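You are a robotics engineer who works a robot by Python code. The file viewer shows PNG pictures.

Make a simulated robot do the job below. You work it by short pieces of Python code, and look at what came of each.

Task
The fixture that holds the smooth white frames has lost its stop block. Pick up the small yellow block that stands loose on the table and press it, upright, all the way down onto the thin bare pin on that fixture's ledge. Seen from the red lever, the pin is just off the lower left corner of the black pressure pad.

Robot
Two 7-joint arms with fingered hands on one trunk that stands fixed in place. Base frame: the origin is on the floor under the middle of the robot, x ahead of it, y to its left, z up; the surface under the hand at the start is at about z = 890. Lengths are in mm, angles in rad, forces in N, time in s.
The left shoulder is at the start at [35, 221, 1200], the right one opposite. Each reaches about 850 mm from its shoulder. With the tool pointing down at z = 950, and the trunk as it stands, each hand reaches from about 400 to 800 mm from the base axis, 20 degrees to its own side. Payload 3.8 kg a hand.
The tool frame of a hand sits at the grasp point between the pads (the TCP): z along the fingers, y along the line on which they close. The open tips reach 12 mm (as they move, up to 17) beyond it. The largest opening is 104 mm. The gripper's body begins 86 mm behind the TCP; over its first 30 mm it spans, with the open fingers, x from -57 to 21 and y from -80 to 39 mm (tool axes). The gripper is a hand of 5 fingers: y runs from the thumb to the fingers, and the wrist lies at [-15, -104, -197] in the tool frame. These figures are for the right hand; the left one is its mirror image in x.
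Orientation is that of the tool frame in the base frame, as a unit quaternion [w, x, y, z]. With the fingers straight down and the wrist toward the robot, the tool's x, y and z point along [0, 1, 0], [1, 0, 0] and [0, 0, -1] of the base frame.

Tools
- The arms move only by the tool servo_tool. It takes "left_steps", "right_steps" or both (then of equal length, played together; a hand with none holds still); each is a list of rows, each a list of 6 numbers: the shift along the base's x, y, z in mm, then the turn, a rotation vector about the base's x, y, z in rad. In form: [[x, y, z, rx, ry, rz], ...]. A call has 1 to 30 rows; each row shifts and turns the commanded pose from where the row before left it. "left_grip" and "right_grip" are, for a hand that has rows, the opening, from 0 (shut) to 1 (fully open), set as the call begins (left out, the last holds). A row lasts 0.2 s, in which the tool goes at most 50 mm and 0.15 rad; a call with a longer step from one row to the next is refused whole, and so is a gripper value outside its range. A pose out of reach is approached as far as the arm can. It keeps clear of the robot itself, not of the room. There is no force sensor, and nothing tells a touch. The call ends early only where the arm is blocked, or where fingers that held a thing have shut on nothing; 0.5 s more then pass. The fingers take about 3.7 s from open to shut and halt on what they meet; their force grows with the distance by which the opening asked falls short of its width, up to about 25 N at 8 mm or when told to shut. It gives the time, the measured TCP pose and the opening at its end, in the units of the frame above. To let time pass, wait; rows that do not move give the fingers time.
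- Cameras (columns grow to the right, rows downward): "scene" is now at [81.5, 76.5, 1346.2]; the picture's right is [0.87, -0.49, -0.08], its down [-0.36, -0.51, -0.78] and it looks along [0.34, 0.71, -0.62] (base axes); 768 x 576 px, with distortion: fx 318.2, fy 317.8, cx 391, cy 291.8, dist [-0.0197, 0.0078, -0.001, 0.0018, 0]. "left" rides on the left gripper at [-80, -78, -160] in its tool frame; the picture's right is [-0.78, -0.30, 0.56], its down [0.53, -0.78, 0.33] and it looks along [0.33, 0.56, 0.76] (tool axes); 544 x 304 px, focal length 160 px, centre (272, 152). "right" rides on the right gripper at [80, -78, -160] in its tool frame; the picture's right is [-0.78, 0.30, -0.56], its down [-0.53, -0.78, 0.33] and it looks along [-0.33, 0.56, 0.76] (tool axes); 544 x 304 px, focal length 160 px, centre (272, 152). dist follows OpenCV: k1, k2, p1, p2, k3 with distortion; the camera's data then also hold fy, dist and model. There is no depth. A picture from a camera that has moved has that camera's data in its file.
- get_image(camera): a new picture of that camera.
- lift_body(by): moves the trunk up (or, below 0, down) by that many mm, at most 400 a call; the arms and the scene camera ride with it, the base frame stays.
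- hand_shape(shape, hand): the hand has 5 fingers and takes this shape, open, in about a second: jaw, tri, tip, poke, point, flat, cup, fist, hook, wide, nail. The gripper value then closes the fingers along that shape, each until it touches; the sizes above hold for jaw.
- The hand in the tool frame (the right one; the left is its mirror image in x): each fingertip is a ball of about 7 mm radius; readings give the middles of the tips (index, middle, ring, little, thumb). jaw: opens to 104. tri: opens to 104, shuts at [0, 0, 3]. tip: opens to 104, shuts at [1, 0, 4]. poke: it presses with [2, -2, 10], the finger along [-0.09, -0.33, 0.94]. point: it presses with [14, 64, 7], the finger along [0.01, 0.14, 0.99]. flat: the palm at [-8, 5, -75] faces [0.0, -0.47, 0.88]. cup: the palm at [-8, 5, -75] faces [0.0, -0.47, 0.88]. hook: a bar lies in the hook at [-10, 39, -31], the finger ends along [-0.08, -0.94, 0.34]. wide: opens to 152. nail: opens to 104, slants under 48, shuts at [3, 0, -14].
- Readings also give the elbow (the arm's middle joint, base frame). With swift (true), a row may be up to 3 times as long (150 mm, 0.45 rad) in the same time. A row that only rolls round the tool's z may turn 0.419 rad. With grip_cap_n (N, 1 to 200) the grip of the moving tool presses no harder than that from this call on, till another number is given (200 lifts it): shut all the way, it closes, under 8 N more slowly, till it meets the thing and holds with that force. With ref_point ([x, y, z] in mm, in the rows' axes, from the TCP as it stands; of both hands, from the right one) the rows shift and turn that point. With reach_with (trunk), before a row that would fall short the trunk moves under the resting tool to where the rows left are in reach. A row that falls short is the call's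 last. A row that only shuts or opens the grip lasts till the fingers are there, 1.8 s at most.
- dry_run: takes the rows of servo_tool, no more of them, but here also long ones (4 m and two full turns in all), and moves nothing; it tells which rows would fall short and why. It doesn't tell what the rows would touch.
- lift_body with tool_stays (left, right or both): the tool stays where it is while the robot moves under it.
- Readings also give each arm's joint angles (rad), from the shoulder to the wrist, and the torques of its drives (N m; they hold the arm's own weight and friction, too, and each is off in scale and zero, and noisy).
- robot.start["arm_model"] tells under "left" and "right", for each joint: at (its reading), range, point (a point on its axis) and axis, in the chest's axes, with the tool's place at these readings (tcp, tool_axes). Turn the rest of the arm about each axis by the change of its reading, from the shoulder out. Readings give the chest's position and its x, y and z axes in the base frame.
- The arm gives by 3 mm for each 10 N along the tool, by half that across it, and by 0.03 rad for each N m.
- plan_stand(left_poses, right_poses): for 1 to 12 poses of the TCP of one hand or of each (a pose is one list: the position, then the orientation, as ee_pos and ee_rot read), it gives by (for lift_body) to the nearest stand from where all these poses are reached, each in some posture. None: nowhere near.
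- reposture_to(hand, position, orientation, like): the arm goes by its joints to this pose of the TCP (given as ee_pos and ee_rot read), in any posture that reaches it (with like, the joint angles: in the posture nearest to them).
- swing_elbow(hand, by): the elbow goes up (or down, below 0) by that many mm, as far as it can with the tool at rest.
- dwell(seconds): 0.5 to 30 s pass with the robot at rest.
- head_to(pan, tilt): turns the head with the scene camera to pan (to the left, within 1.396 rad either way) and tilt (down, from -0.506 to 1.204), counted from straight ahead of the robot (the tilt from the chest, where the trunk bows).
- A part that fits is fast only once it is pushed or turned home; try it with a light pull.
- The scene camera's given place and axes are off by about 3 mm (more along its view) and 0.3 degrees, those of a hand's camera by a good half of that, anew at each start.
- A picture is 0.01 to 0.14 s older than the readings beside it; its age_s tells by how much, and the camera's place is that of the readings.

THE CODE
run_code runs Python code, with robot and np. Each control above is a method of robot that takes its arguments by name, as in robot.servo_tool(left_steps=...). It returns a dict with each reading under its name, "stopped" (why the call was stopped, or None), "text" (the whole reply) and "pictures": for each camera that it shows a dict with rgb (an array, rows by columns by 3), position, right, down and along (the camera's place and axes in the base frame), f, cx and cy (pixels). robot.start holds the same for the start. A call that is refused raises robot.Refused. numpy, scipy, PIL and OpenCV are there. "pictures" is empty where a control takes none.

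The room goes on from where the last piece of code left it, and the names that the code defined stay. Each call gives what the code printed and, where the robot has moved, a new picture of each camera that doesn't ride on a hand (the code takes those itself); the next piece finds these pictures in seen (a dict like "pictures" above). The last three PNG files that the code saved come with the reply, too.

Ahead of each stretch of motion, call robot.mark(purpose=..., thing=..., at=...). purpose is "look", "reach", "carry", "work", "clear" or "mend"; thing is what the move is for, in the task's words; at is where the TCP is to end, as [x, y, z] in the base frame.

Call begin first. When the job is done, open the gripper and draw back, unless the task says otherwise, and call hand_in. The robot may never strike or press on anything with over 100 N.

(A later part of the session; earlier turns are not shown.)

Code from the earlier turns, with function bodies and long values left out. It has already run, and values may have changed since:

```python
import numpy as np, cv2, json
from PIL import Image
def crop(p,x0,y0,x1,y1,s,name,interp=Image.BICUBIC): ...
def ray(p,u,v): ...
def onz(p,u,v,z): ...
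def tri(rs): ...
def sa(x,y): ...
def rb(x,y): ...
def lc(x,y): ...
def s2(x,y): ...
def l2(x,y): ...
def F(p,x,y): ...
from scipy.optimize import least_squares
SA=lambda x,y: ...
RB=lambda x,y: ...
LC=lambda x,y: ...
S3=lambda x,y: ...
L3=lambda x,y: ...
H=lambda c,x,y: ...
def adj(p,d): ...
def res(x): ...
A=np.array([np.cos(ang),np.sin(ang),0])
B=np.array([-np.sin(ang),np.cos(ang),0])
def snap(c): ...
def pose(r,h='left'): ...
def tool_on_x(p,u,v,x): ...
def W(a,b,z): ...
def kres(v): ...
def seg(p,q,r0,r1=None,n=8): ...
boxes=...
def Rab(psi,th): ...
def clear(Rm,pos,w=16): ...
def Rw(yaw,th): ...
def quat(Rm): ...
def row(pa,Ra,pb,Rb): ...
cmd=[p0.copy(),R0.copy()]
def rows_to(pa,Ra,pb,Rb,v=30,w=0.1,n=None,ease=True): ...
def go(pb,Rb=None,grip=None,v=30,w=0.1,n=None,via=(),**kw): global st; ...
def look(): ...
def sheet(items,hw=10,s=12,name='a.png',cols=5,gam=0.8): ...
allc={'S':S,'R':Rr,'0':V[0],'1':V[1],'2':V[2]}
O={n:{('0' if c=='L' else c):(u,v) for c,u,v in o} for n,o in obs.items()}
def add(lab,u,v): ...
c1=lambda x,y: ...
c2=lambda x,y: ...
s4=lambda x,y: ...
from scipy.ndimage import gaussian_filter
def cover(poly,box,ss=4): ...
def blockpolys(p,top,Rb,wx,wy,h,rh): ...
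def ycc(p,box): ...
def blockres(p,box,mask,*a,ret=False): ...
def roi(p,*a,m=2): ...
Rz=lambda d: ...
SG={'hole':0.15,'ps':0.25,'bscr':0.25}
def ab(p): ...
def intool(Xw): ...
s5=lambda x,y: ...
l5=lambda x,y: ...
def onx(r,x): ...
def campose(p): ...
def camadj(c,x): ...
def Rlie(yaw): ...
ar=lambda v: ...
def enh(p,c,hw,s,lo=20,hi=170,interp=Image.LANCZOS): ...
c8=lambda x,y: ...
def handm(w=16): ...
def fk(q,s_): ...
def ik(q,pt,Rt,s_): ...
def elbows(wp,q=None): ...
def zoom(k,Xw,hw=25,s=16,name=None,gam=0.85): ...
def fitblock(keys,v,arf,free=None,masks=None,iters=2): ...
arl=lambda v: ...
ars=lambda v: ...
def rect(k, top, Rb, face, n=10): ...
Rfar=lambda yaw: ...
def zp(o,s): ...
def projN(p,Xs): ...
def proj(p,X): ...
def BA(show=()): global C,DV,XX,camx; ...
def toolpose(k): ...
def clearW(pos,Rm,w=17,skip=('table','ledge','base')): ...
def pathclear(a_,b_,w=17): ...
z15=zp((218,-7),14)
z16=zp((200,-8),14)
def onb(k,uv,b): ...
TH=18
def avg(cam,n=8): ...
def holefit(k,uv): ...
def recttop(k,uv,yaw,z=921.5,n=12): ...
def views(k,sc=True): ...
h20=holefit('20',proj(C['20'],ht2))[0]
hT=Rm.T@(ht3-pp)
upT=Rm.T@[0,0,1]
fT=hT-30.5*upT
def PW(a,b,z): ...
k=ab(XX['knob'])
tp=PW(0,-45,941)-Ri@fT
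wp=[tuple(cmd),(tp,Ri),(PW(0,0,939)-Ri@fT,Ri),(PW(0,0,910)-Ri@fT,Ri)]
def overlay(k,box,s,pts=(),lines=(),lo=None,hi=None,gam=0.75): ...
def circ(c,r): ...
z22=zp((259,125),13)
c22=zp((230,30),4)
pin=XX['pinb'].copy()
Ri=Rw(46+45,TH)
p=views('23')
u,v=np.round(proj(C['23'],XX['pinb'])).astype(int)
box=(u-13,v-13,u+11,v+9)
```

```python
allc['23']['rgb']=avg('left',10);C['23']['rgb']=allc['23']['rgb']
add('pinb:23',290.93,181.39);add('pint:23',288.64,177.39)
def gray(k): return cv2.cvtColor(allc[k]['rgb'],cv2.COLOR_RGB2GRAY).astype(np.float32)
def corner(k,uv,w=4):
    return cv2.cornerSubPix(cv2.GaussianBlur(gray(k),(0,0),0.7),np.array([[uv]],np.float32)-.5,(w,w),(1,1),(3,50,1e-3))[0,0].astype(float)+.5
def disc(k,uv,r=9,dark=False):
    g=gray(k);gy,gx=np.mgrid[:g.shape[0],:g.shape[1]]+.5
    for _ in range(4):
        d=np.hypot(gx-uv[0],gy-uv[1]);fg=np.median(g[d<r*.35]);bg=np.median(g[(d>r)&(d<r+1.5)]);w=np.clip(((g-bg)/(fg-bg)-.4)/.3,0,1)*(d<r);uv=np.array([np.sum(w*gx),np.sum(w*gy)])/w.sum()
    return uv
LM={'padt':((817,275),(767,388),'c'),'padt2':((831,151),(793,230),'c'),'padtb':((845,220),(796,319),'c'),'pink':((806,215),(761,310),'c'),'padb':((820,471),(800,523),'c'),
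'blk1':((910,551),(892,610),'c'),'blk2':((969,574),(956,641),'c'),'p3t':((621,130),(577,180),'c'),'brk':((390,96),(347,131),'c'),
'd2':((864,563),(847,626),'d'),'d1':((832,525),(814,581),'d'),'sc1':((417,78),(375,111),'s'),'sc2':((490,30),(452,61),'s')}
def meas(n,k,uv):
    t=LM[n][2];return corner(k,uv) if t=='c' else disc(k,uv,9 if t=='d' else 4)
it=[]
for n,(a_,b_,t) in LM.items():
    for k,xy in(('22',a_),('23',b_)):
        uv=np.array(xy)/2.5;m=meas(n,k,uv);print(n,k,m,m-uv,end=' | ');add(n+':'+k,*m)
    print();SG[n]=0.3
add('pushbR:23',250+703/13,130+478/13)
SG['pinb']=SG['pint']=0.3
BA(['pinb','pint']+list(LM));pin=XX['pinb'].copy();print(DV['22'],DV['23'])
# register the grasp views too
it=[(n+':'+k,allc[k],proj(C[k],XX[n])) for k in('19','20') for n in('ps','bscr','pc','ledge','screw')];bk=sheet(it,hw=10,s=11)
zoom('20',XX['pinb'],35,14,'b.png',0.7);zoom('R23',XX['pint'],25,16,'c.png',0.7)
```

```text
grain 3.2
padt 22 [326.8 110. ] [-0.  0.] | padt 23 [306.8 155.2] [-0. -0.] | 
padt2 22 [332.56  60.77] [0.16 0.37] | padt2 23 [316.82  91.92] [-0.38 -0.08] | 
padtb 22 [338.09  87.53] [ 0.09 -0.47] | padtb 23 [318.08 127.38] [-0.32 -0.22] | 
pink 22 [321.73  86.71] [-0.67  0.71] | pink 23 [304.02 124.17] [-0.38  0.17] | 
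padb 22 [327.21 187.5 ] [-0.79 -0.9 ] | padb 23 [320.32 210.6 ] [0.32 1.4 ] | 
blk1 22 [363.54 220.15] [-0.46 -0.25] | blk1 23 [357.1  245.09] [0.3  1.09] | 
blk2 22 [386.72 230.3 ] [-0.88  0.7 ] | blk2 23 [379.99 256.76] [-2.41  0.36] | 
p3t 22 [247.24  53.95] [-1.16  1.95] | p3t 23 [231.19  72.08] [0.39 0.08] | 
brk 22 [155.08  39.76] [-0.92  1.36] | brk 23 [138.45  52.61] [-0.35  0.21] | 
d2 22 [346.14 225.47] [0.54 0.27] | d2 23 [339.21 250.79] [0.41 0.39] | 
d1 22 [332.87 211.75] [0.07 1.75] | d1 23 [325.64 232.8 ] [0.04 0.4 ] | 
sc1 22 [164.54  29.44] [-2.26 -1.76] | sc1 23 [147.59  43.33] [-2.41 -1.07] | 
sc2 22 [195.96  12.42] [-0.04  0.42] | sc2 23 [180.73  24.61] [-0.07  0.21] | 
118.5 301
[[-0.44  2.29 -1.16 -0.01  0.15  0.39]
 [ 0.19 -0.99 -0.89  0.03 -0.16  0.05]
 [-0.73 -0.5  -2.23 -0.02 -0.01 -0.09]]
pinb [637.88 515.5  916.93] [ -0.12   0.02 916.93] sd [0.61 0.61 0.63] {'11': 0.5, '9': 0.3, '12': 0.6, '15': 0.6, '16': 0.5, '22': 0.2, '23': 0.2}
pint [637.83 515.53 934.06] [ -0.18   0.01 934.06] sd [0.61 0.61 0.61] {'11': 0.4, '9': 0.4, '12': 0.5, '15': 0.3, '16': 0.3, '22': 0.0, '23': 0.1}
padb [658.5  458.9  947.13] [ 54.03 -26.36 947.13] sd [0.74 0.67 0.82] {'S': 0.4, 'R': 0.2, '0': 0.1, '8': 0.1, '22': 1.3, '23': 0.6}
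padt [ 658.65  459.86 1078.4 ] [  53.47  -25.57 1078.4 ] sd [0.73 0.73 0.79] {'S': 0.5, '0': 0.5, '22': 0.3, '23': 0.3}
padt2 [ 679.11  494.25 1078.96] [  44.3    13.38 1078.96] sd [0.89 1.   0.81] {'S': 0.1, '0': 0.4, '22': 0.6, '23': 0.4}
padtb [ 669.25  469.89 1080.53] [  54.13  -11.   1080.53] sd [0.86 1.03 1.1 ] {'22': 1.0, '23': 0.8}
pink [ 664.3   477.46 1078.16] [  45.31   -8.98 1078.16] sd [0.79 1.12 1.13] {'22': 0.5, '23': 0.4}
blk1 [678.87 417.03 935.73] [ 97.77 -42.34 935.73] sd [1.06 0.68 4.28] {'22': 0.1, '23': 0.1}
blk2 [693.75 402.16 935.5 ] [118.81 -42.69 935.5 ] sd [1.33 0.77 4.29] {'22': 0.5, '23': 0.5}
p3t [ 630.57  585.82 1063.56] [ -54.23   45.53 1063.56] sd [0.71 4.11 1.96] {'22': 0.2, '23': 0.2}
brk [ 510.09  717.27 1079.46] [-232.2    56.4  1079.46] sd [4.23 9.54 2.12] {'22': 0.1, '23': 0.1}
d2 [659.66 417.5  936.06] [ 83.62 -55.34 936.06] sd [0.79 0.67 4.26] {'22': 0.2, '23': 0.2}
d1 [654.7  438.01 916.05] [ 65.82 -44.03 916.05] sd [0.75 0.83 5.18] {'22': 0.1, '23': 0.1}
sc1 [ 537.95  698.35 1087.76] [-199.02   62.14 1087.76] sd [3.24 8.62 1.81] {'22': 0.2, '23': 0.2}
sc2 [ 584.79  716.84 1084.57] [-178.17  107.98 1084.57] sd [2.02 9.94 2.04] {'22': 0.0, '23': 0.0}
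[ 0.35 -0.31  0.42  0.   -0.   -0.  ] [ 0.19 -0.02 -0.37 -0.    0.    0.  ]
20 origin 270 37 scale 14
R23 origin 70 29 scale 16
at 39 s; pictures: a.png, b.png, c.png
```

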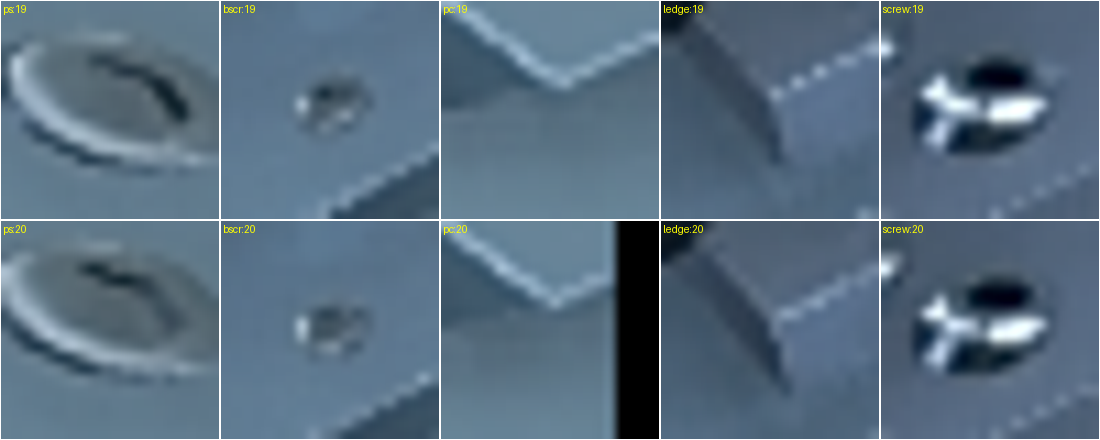

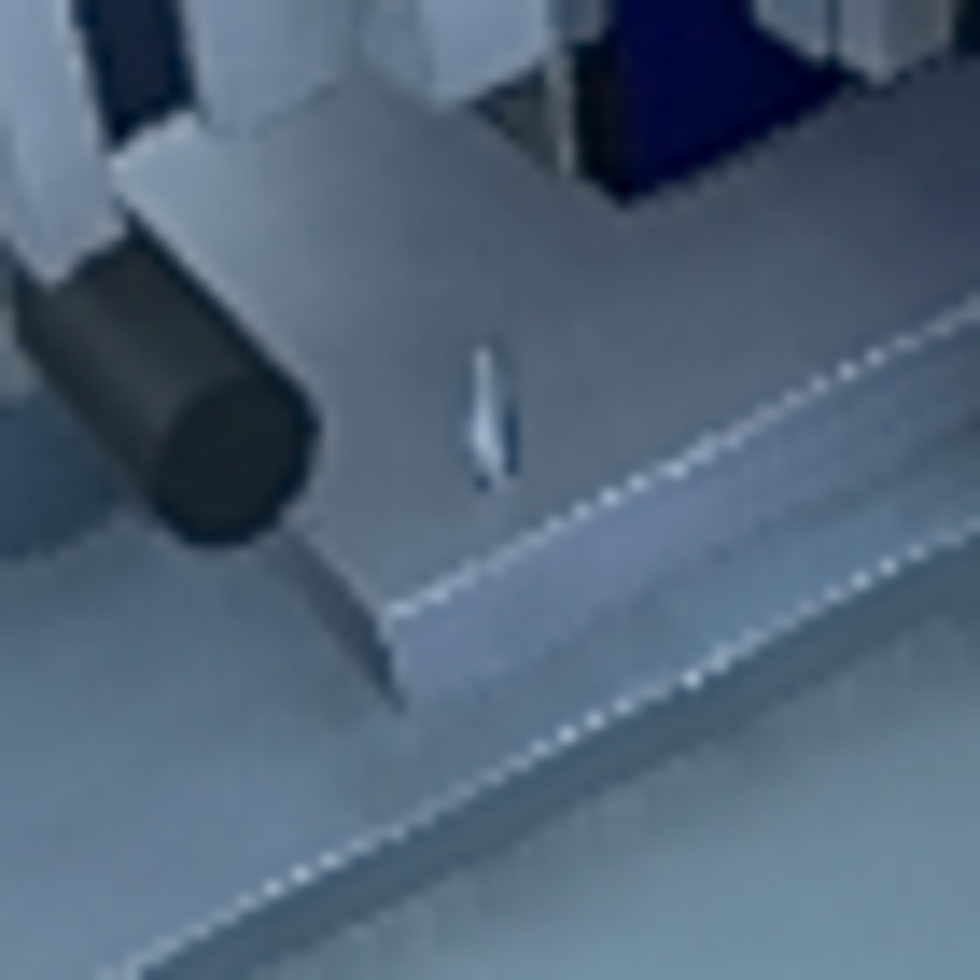

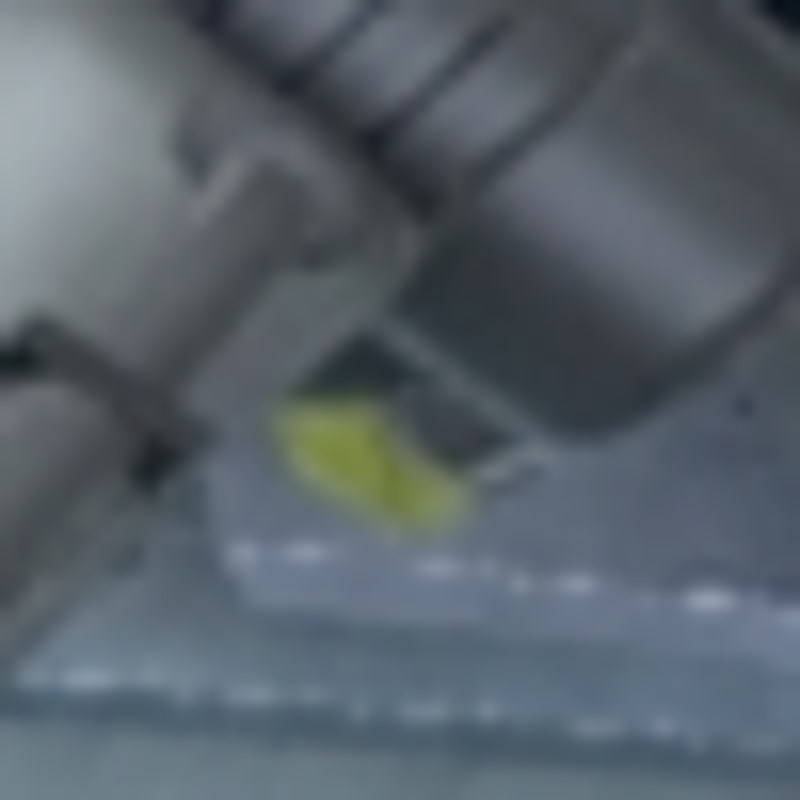

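```python
for n in('padtb','pink','blk1','blk2','d1','brk','p3t','sc1'): O.pop(n)
O['padb']['22']=z22(897,825);SG['padb']=0.6
for xy in [(332,103),(333,330),(772,98)]: add(*bk(*xy))
z20=zp((270,37),14)
for n,xy in dict(pinb=(494,478),pint=(485,347),ledge=(382,620),ledgeb=(403,717),knob=(235,463),pushb=(440,110),pushbR=(548,58),darkb=(110,155),blueb=(628,212)).items(): add(n+':20',*z20(*xy))
BA(['pinb','pint','pushbR','padt','padt2','d2']);pin=XX['pinb'].copy();print(DV['20'],DV['22'],DV['23'])
tz=np.mean([onb('16',z16(866,500),-32.5)[2],onb('15',z15(880,500),-32.5)[2]]);print('table',tz)
pp,Rm=toolpose('20');top=onz(C['20'],*h20,tz+30.3);hT0=Rm.T@(top-pp);upT=Rm.T@[0,0,1]
def inhand(k):
    h=holefit(k,h20)[0];o,d=ray(C['T'],*h);t=o+d*((hT0-o)@upT)/(d@upT);return t
hT=inhand('23');fT=hT-30.3*upT;print(hT0,hT,fT)
from scipy.ndimage import map_coordinates
def onplane(k,uv,n,P0):
    o,d=ray(C[k],*uv);return o+d*((P0-o)@n)/(d@n)
Zv=np.array([0,0,1.]);c23=zp((250,130),13);f23=lambda x,y:(x/2.5,y/2.5)
ED=[]
def edge(name,uv0,uv1,n,P0): ED.append([name,onplane('23',uv0,n,P0),onplane('23',uv1,n,P0)])
zt=XX['padt2'][2]
edge('ledge',c23(580,820),c23(760,903),Zv,XX['ledge'])
edge('plateback1',f23(803,231),f23(900,241),Zv,XX['padt2']);edge('plateback2',f23(1100,262),f23(1280,281),Zv,XX['padt2'])
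edge('pink1',f23(810,321),f23(900,338),Zv,XX['padt']);edge('pink2',f23(1100,377),f23(1280,413),Zv,XX['padt'])
edge('plateleft',f23(789,237),f23(773,268),Zv,XX['padt2']);edge('pinkleft',f23(771,287),f23(764,304),Zv,XX['padt2'])
edge('pushv',c23(560,30),c23(660,335),B,XX['pushbR']);edge('pushv2',f23(641,55),f23(680,190),B,XX['pushbR'])
edge('pushl',f23(580,45),f23(606,115),B,XX['pushb'])
edge('base',f23(735,523),f23(790,551),Zv,XX['bscr'])
edge('brktop',f23(362,115),f23(420,67),Zv,XX['sc2']);edge('brkv',f23(365,151),f23(425,207),B,PW(0,50,1000))
def profile(g,p,P0,P1,w=6):
    q=projN(p,[P0,P1]);e=q[1]-q[0];Ln=np.linalg.norm(e);nr=np.array([-e[1],e[0]])/Ln
    s=np.arange(-w,w+.01,.1);t=np.linspace(0,1,int(Ln*2)+2);pts=q[0]+t[:,None,None]*e+s[None,:,None]*nr
    pr=map_coordinates(g,[pts[...,1]-.5,pts[...,0]-.5],order=1,mode='nearest').mean(0)
    return s,gaussian_filter(pr,6,order=1),q.mean(0),nr
g=gray('23')
for e in ED:
    s,dp,m,nr=profile(g,C['23'],e[1],e[2]);i=np.argmax(np.abs(dp)*(np.abs(s)<1.6));e+=[s[i],np.sign(dp[i])]
DS={n:onz(C['23'],*disc('23',np.array(xy)/2.5,9),z) for n,xy,z in(('d1',(814,581),937),('d2',(847,626),937))}
def track(k,skip=(),verbose=True):
    base=camadj(k,camx);g=gray(k);x=np.zeros(6)
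    for wmax in(5,2.5,1.5):
        p=adj(base,x);ms=[]
        for n,P0,P1,s0,sg in ED:
            if n in skip: continue
            s,dp,m,nr=profile(g,p,P0,P1,7);i=np.argmax(sg*dp*(np.abs(s-s0)<(wmax if P0[2]>1000 else min(wmax,2))));ms.append((n,P0,P1,nr,m@nr+s[i]-s0))
        ds=[(n,X_,disc(k,proj(p,X_),9)) for n,X_ in DS.items() if n not in skip]
        def f(x):
            p=adj(base,x)
            return np.r_[[(projN(p,[P0,P1]).mean(0)@nr-c)/(0.4 if P0[2]>1050 else 0.2) for n,P0,P1,nr,c in ms],np.ravel([(proj(p,X_)-uv)/0.2 for n,X_,uv in ds]),x[:3]/0.8,x[3:]/0.0012]
        s_=least_squares(f,x,x_scale=[1,1,1,.002,.002,.002],loss='cauchy',f_scale=1.5);x=s_.x
    if verbose: print('track',x*[1,1,1,57,57,57],dict(zip([m[0] for m in ms]+[d[0]+c for d in ds for c in 'uv'],s_.fun.round(1).tolist())))
    return adj(base,x)
def foot(k):
    pp,Rm=toolpose(k);t=inhand(k);f=pp+Rm@(t-30.3*upT);u=Rm@upT
    print(k,'foot (a,b,z)',ab(f),'tilt deg a,b',np.degrees([u@A,u@B]),'hole shift in hand',t-hT);return f
foot('22');foot('23');keep=C['22'];C['22']=track('22',skip=('d1',));foot('22');C['22']=keep
overlay('23',(120,0,544,304),3,list(DS.values()),[[e[1],e[2]] for e in ED]).save('a.png')
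```

```text
100.1 317
[[-0.45  2.26 -1.21  0.    0.15  0.38]
 [ 0.3  -1.04 -0.89  0.04 -0.16  0.05]
 [-0.77 -0.41 -1.84 -0.01 -0.01 -0.09]]
pinb [637.73 515.5  917.13] [ -0.11  -0.1  917.13] sd [0.61 0.58 0.61] {'11': 0.5, '9': 0.3, '12': 0.6, '15': 0.6, '16': 0.5, '22': 0.2, '23': 0.2, '20': 0.2}
pint [637.69 515.52 934.21] [ -0.15  -0.12 934.21] sd [0.61 0.58 0.59] {'11': 0.4, '9': 0.4, '12': 0.5, '15': 0.3, '16': 0.3, '22': 0.1, '23': 0.1, '20': 0.3}
padt [ 658.27  459.67 1078.69] [  53.45  -25.99 1078.69] sd [0.72 0.71 0.79] {'S': 0.5, '0': 0.5, '22': 0.4, '23': 0.3}
padt2 [ 678.47  493.64 1079.29] [  44.38   12.48 1079.29] sd [0.88 1.   0.8 ] {'S': 0.1, '0': 0.4, '22': 0.5, '23': 0.3}
pushbR [661.98 512.67 952.2 ] [ 19.3   14.71 952.2 ] sd [0.74 0.67 0.69] {'1': 0.3, '2': 0.5, 'S': 0.9, '8': 0.4, '11': 0.1, '9': 0.4, '12': 0.1, '22': 0.7, '23': 0.6, '20': 0.2}
d2 [659.34 417.82 937.14] [ 83.29 -55.36 937.14] sd [0.78 0.66 4.39] {'22': 0.1, '23': 0.1}
[-0.31 -0.02 -0.42 -0.    0.    0.  ] [ 0.4  -0.15  0.37  0.   -0.   -0.  ] [-0.03  0.08 -0.54 -0.    0.    0.  ]
table 890.967800409662
[-3.31 -0.84 -4.58] [-3.51 -0.71 -4.51] [ 5.92 -0.79 24.28]
22 foot (a,b,z) [  0.15 -45.6  940.29] tilt deg a,b [0.34 0.01] hole shift in hand [-0.11  0.01  0.04]
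23 foot (a,b,z) [  0.17 -17.78 940.22] tilt deg a,b [0.18 0.08] hole shift in hand [0. 0. 0.]
track [ 0.36 -0.32  0.14  0.04 -0.05  0.02] {'ledge': -0.5, 'plateback1': -1.0, 'plateback2': -0.3, 'pink1': 0.2, 'pink2': 1.5, 'plateleft': -0.3, 'pinkleft': 0.0, 'pushv': 0.5, 'pushv2': 2.0, 'pushl': -3.3, 'base': -0.5, 'brktop': -0.2, 'brkv': 1.0, 'd2u': 0.7, 'd2v': 0.0}
22 foot (a,b,z) [  0.2  -45.66 940.08] tilt deg a,b [ 0.34 -0.03] hole shift in hand [-0.11  0.01  0.04]
at 39 s; pictures: a.png
```

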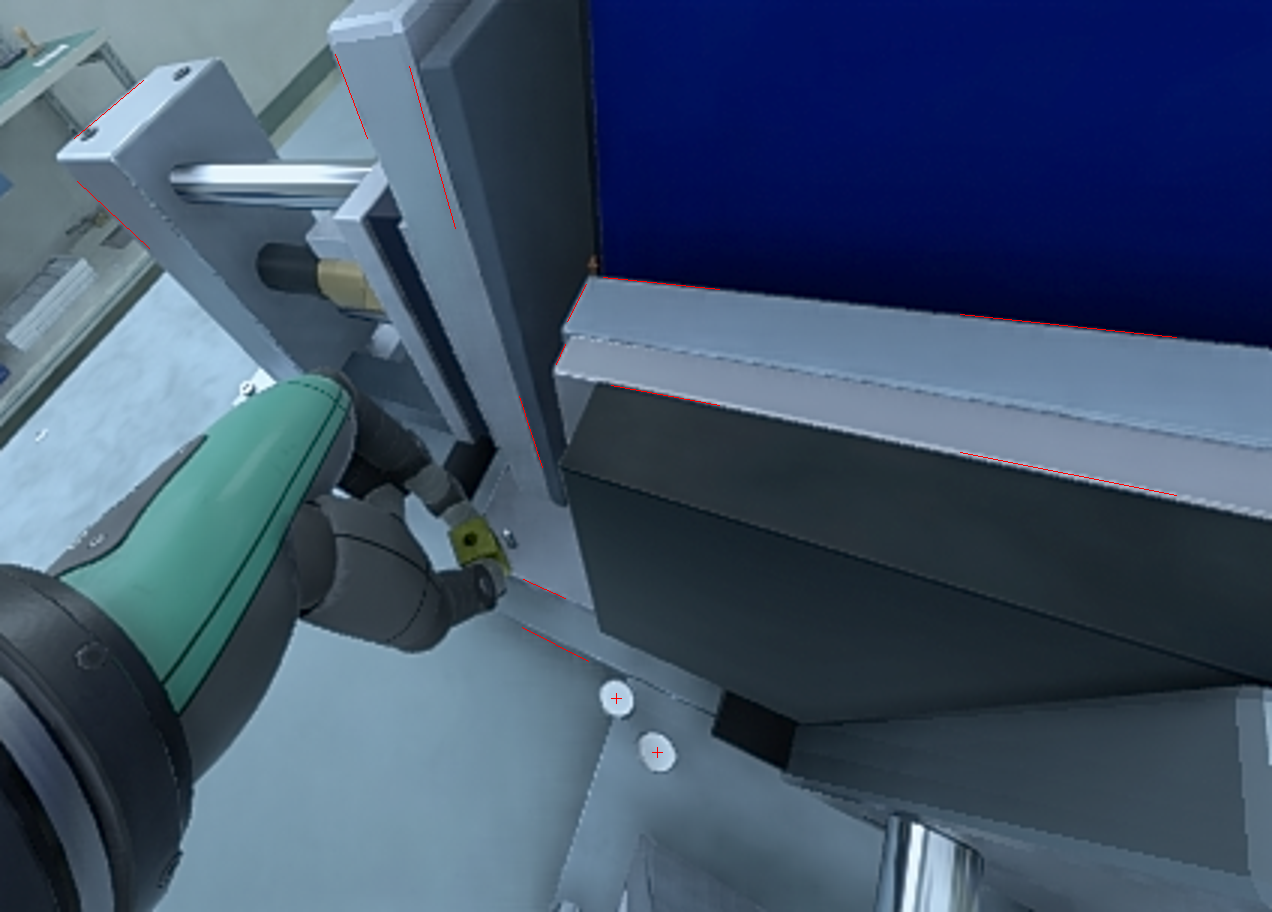

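```python
ED=[e for e in ED if e[0] not in('pushl','pushv2')]
def step(da,db,dz,k,skip=(),**kw):
    go(cmd[0]+da*A+db*B+[0,0,dz],**kw)
    views(k);C[k]=track(k,skip);f=foot(k)
    overlay(k,(120,0,544,304),3,list(DS.values()),[[e[1],e[2]] for e in ED]).save('a.png');overlay(k,(245,140,320,215),13).save('b.png')
    return f
f=step(-0.2,17.6,-1.8,'24',v=8)
zoom('R24',XX['pint'],25,16,'c.png',0.7)
```

```text
stopped None t 40.0 pos [636.7 515.4 963.5] err [ 0.16 -1.36 -0.53] roterr deg [ 0.27 -0.06  0.2 ] w 10.5
 tips [-1.0, 11.8, 4.4] [-0.9, -15.4, 3.6] q [0.908, 0.335, 0.002, 0.665, -0.398, -1.187, 1.548] tau [15.09, 5.73, 1.2, 6.64, -0.71, 0.38, 0.11] elbow [249.1, 316.1, 1166.6] chest [-26.2, 0.7, 1320.1]
grain 1.47
cam-derived pos [636.67 514.63 963.82] err [ 0.13 -2.13 -0.2 ] pinch [637.75 514.66 960.49]
track [-0.59  1.1  -0.67  0.03  0.05  0.03] {'ledge': 0.1, 'plateback1': 0.7, 'plateback2': 1.2, 'pink1': -0.7, 'pink2': -2.2, 'plateleft': -0.2, 'pinkleft': 0.0, 'pushv': 1.5, 'base': 0.1, 'brktop': -0.8, 'brkv': -0.2, 'd1u': -0.2, 'd1v': 0.9, 'd2u': 0.5, 'd2v': -1.3}
24 foot (a,b,z) [  0.16  -0.42 938.3 ] tilt deg a,b [0.08 0.04] hole shift in hand [ 0.23 -0.06 -0.07]
R24 origin 70 30 scale 16
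at 40 s; pictures: scene, a.png, b.png, c.png
```

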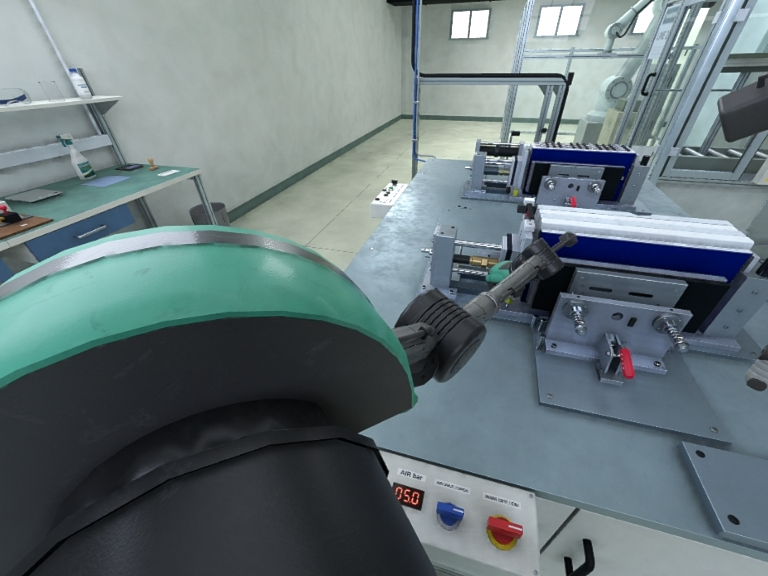

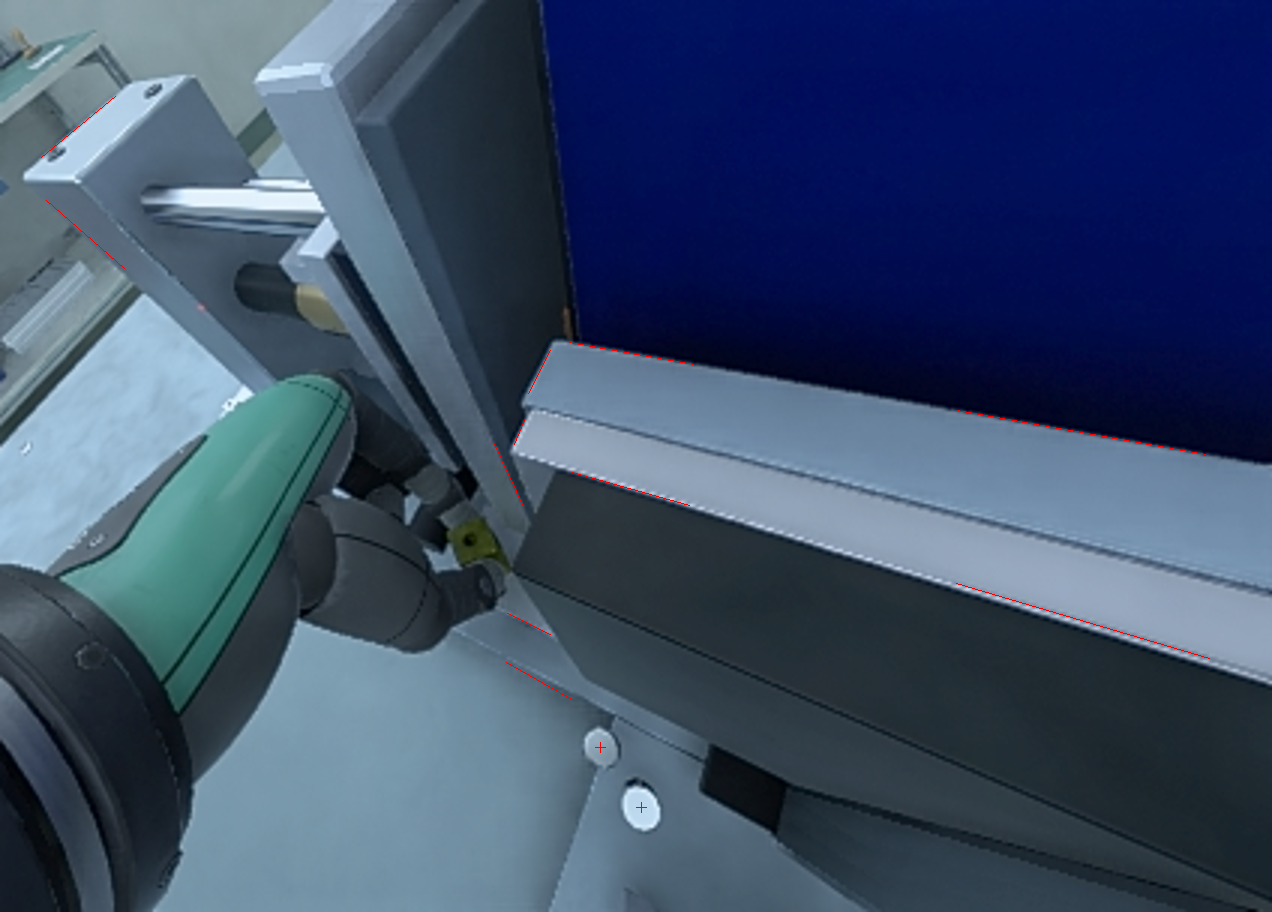

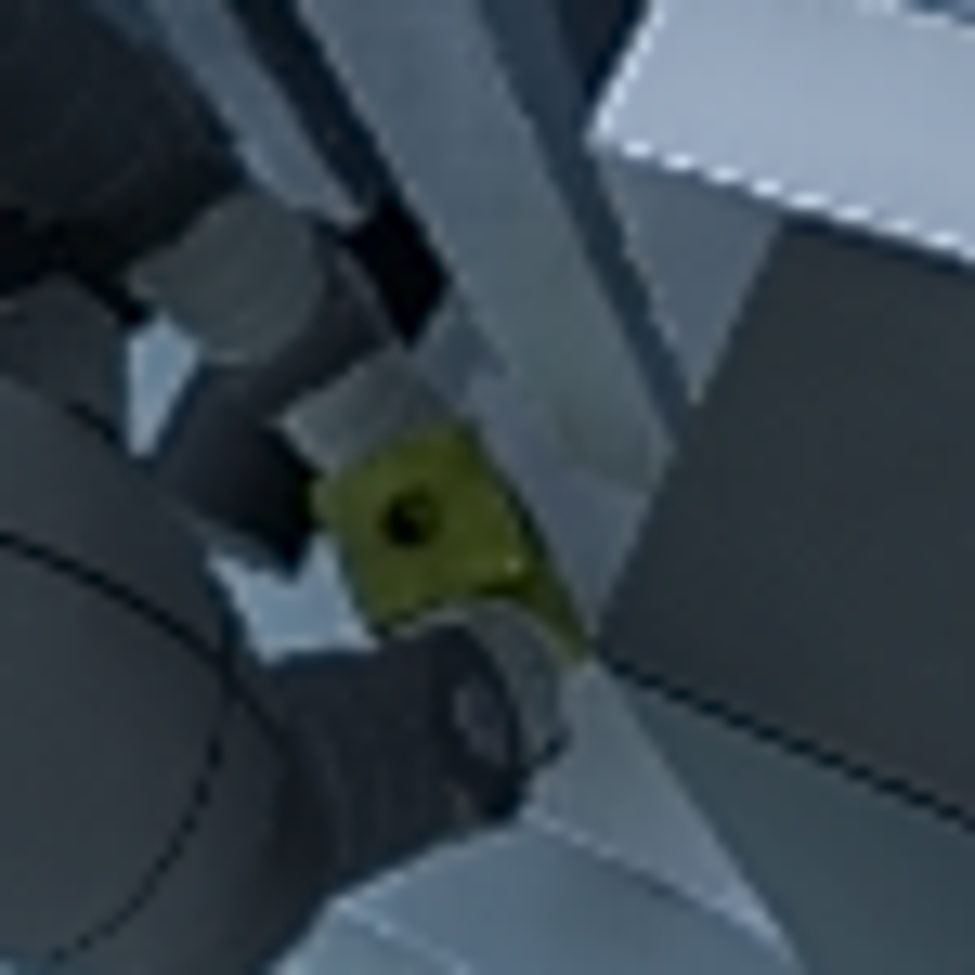

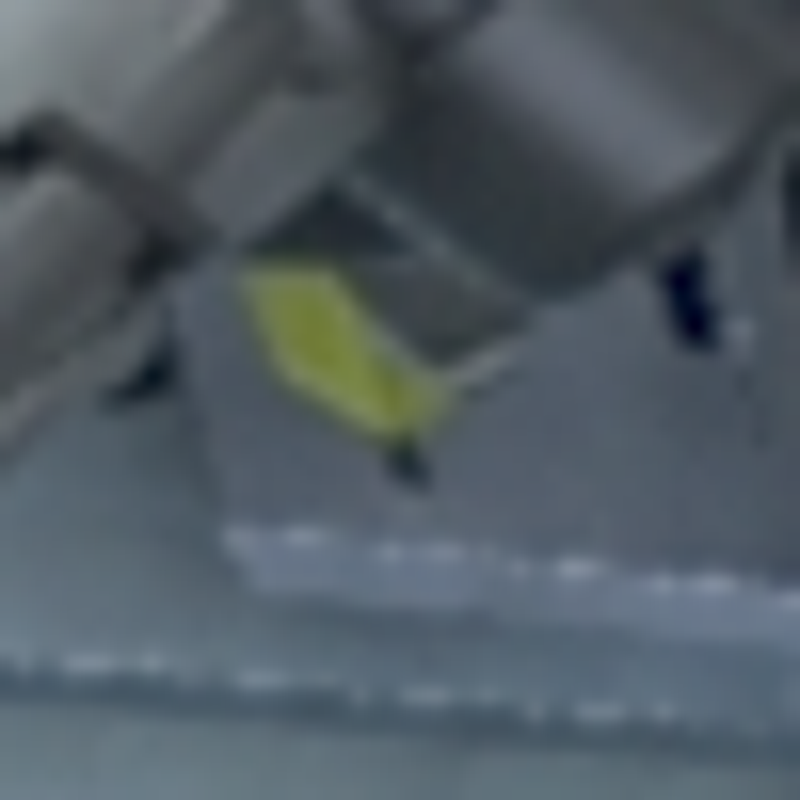

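```python
robot.mark(purpose="work",thing="small yellow block onto the thin bare pin",at=[float(x) for x in PW(0,0,917)-Ri@fT])
f=step(0,0.3,-7,'25',v=2.5)
def rview(k,s=18):
    allc['R'+k]['rgb']=avg('right',6);return crop((255*(allc['R'+k]['rgb']/255.)**0.7).astype(np.uint8),76,36,112,72,s,None)
def rold(k,s=18): return crop((255*(allc['R'+k]['rgb']/255.)**0.7).astype(np.uint8),76,36,112,72,s,None)
def lcrop(k,s=18): return crop((255*(allc[k]['rgb']/255.)**0.65).astype(np.uint8),260,163,296,199,s,None)
Image.fromarray(np.vstack([np.hstack([lcrop('24'),lcrop('25')]),np.hstack([rold('24'),rview('25')])])).save('c.png')
```

```text
stopped None t 41.2 pos [637.4 514.6 958.1] err [ 0.65 -2.37  1.07] roterr deg [ 0.27 -0.06  0.2 ] w 11.9
 tips [-1.0, 11.8, 4.4] [-0.4, -15.4, 2.7] q [0.922, 0.333, -0.002, 0.625, -0.405, -1.162, 1.56] tau [16.62, 4.64, 1.06, 6.3, -0.75, 0.53, 0.13] elbow [249.6, 317.4, 1172.9] chest [-26.4, 0.8, 1320.1]
grain 2.74
cam-derived pos [636.89 517.05 956.51] err [ 0.14  0.08 -0.51] pinch [637.98 517.07 953.18]
track [ 0.32 -0.61  0.94  0.01  0.07  0.15] {'ledge': -0.5, 'plateback1': 0.3, 'plateback2': 0.6, 'pink1': -0.5, 'pink2': -2.2, 'plateleft': -0.3, 'pinkleft': -0.3, 'pushv': 1.0, 'base': 1.5, 'brktop': -2.0, 'brkv': 0.2, 'd1u': -0.7, 'd1v': 1.9, 'd2u': 1.5, 'd2v': -0.8}
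25 foot (a,b,z) [  0.34   1.04 932.57] tilt deg a,b [0.08 0.09] hole shift in hand [-0.03  0.31  0.01]
grain 3.34
at 41 s; pictures: scene, a.png, b.png, c.png
```

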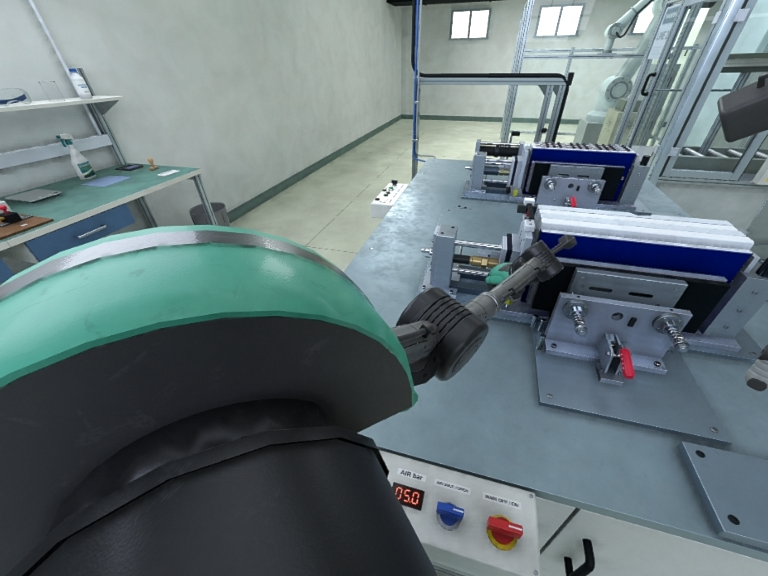

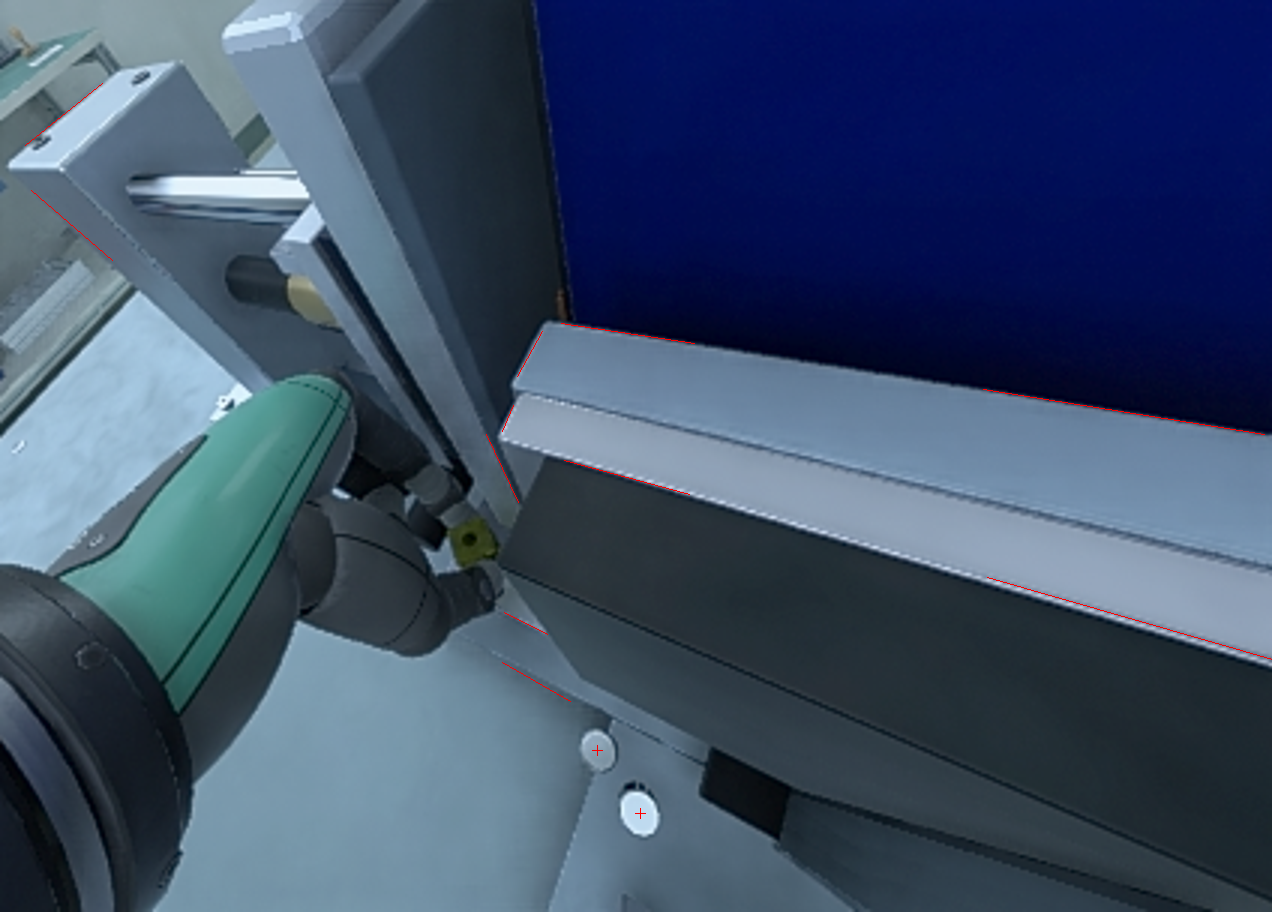

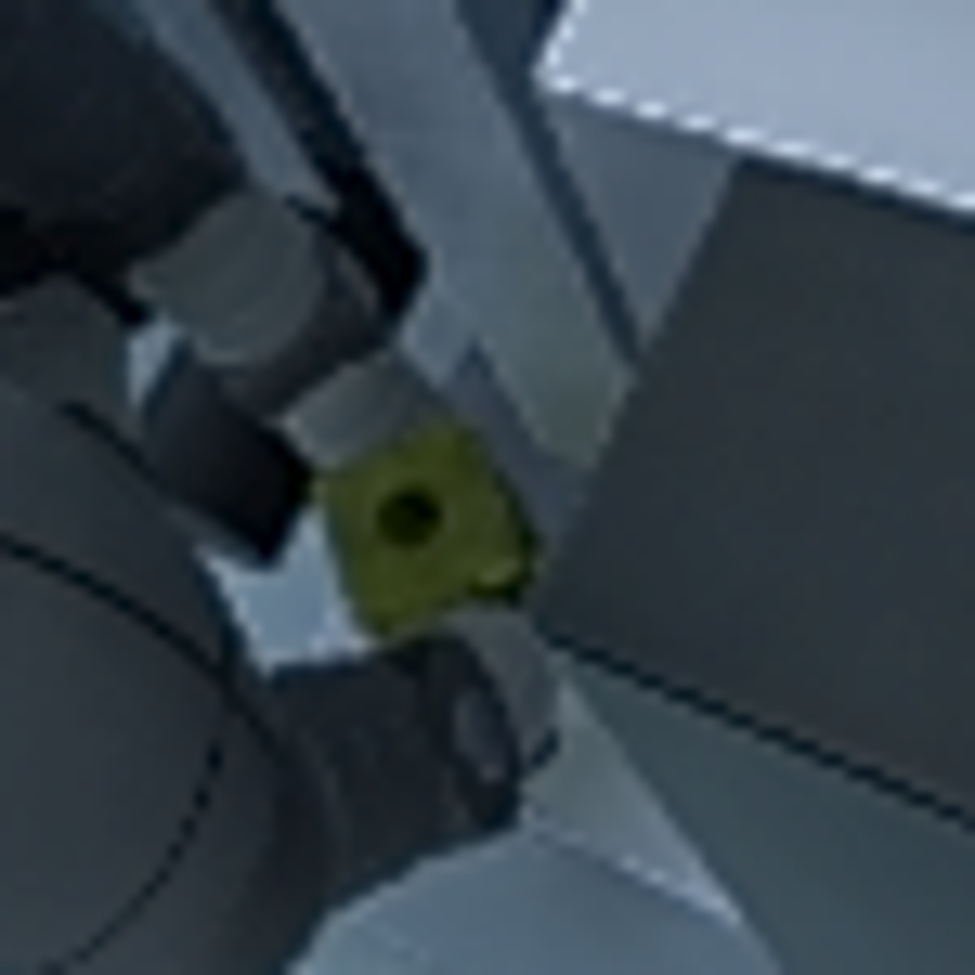

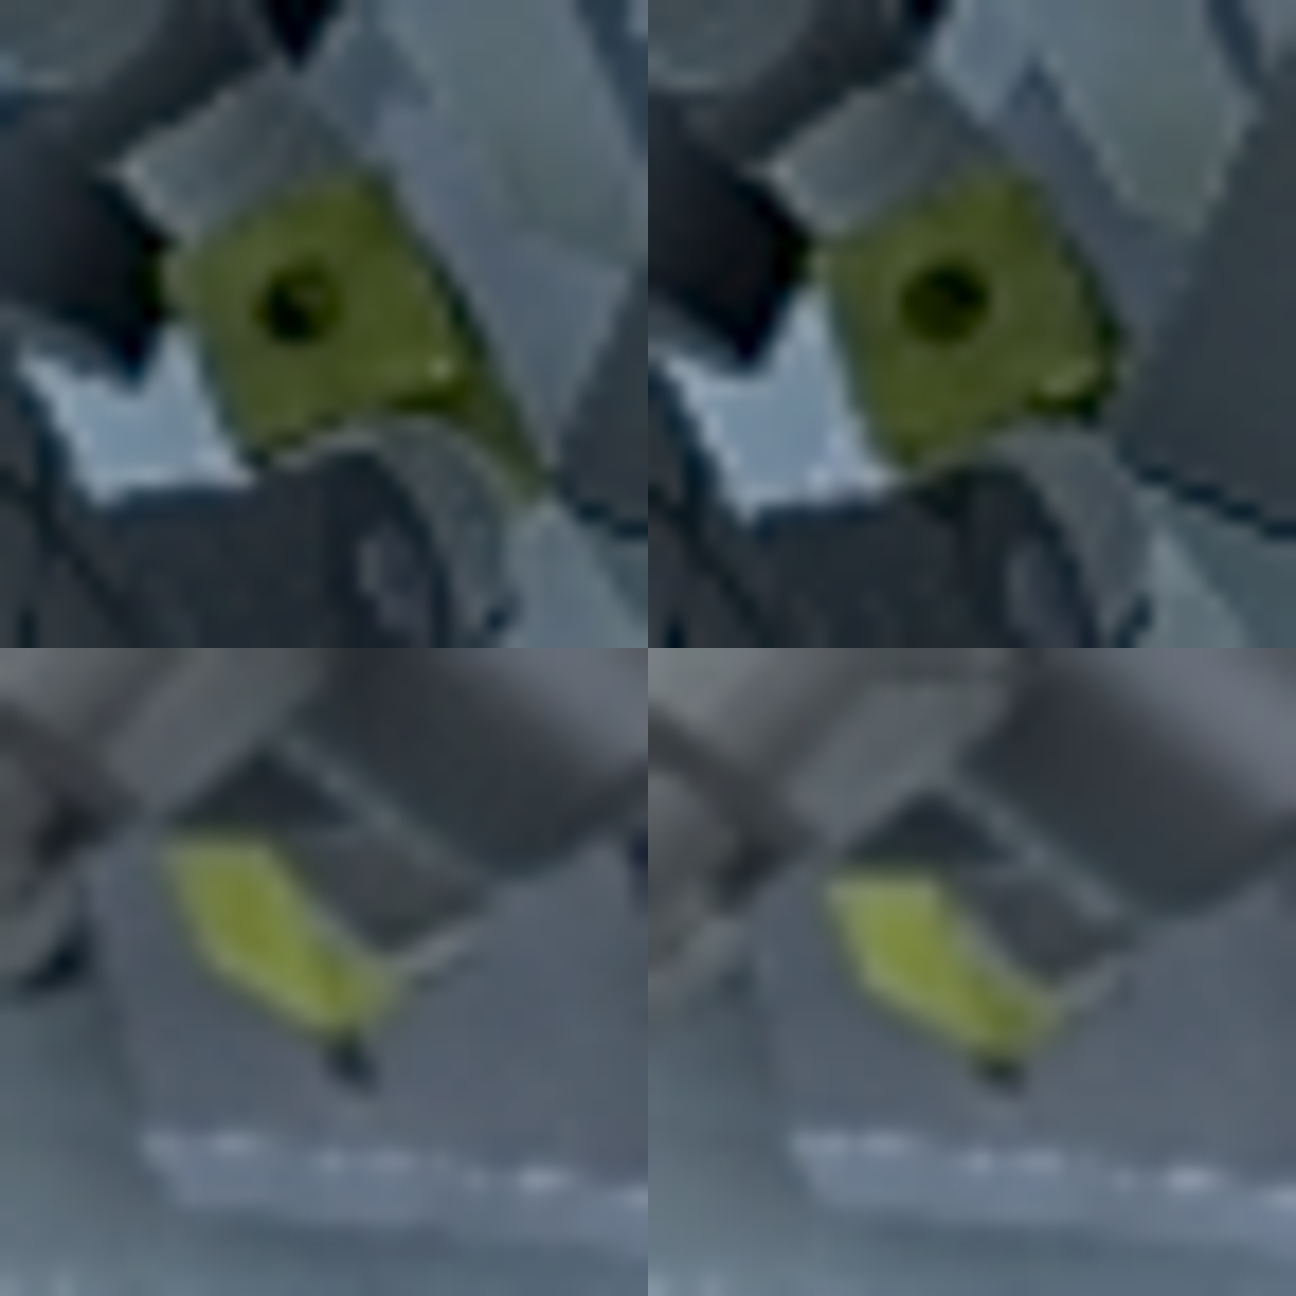

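```python
f=step(-0.3,-0.8,-3,'26',n=2)
Image.fromarray(np.vstack([np.hstack([lcrop('25'),lcrop('26')]),np.hstack([rold('25'),rview('26')])])).save('c.png')
```

```text
stopped None t 41.8 pos [638.5 515.  953.3] err [ 2.52 -1.61 -0.73] roterr deg [ 0.27 -0.06  0.2 ] w 11.9
 tips [-1.0, 11.8, 4.4] [-0.4, -15.4, 2.7] q [0.923, 0.332, -0.003, 0.611, -0.407, -1.152, 1.569] tau [15.54, 4.31, 1.0, 7.14, -0.6, 0.5, 0.11] elbow [251.4, 317.3, 1173.1] chest [-26.3, 0.8, 1320.1]
grain 3.76
cam-derived pos [637.38 515.33 953.43] err [ 1.41 -1.28 -0.59] pinch [638.47 515.36 950.11]
track [-0.28  0.61  0.37  0.03  0.07  0.05] {'ledge': -0.5, 'plateback1': 0.3, 'plateback2': 1.3, 'pink1': -0.5, 'pink2': -1.7, 'plateleft': -0.2, 'pinkleft': 0.0, 'pushv': 1.0, 'base': 1.5, 'brktop': -1.2, 'brkv': -0.0, 'd1u': -0.4, 'd1v': 1.1, 'd2u': 1.0, 'd2v': -1.1}
26 foot (a,b,z) [  0.68   0.62 928.95] tilt deg a,b [0.11 0.07] hole shift in hand [ 0.04  0.14 -0.01]
grain 4.52
at 42 s; pictures: scene, a.png, b.png, c.png
```

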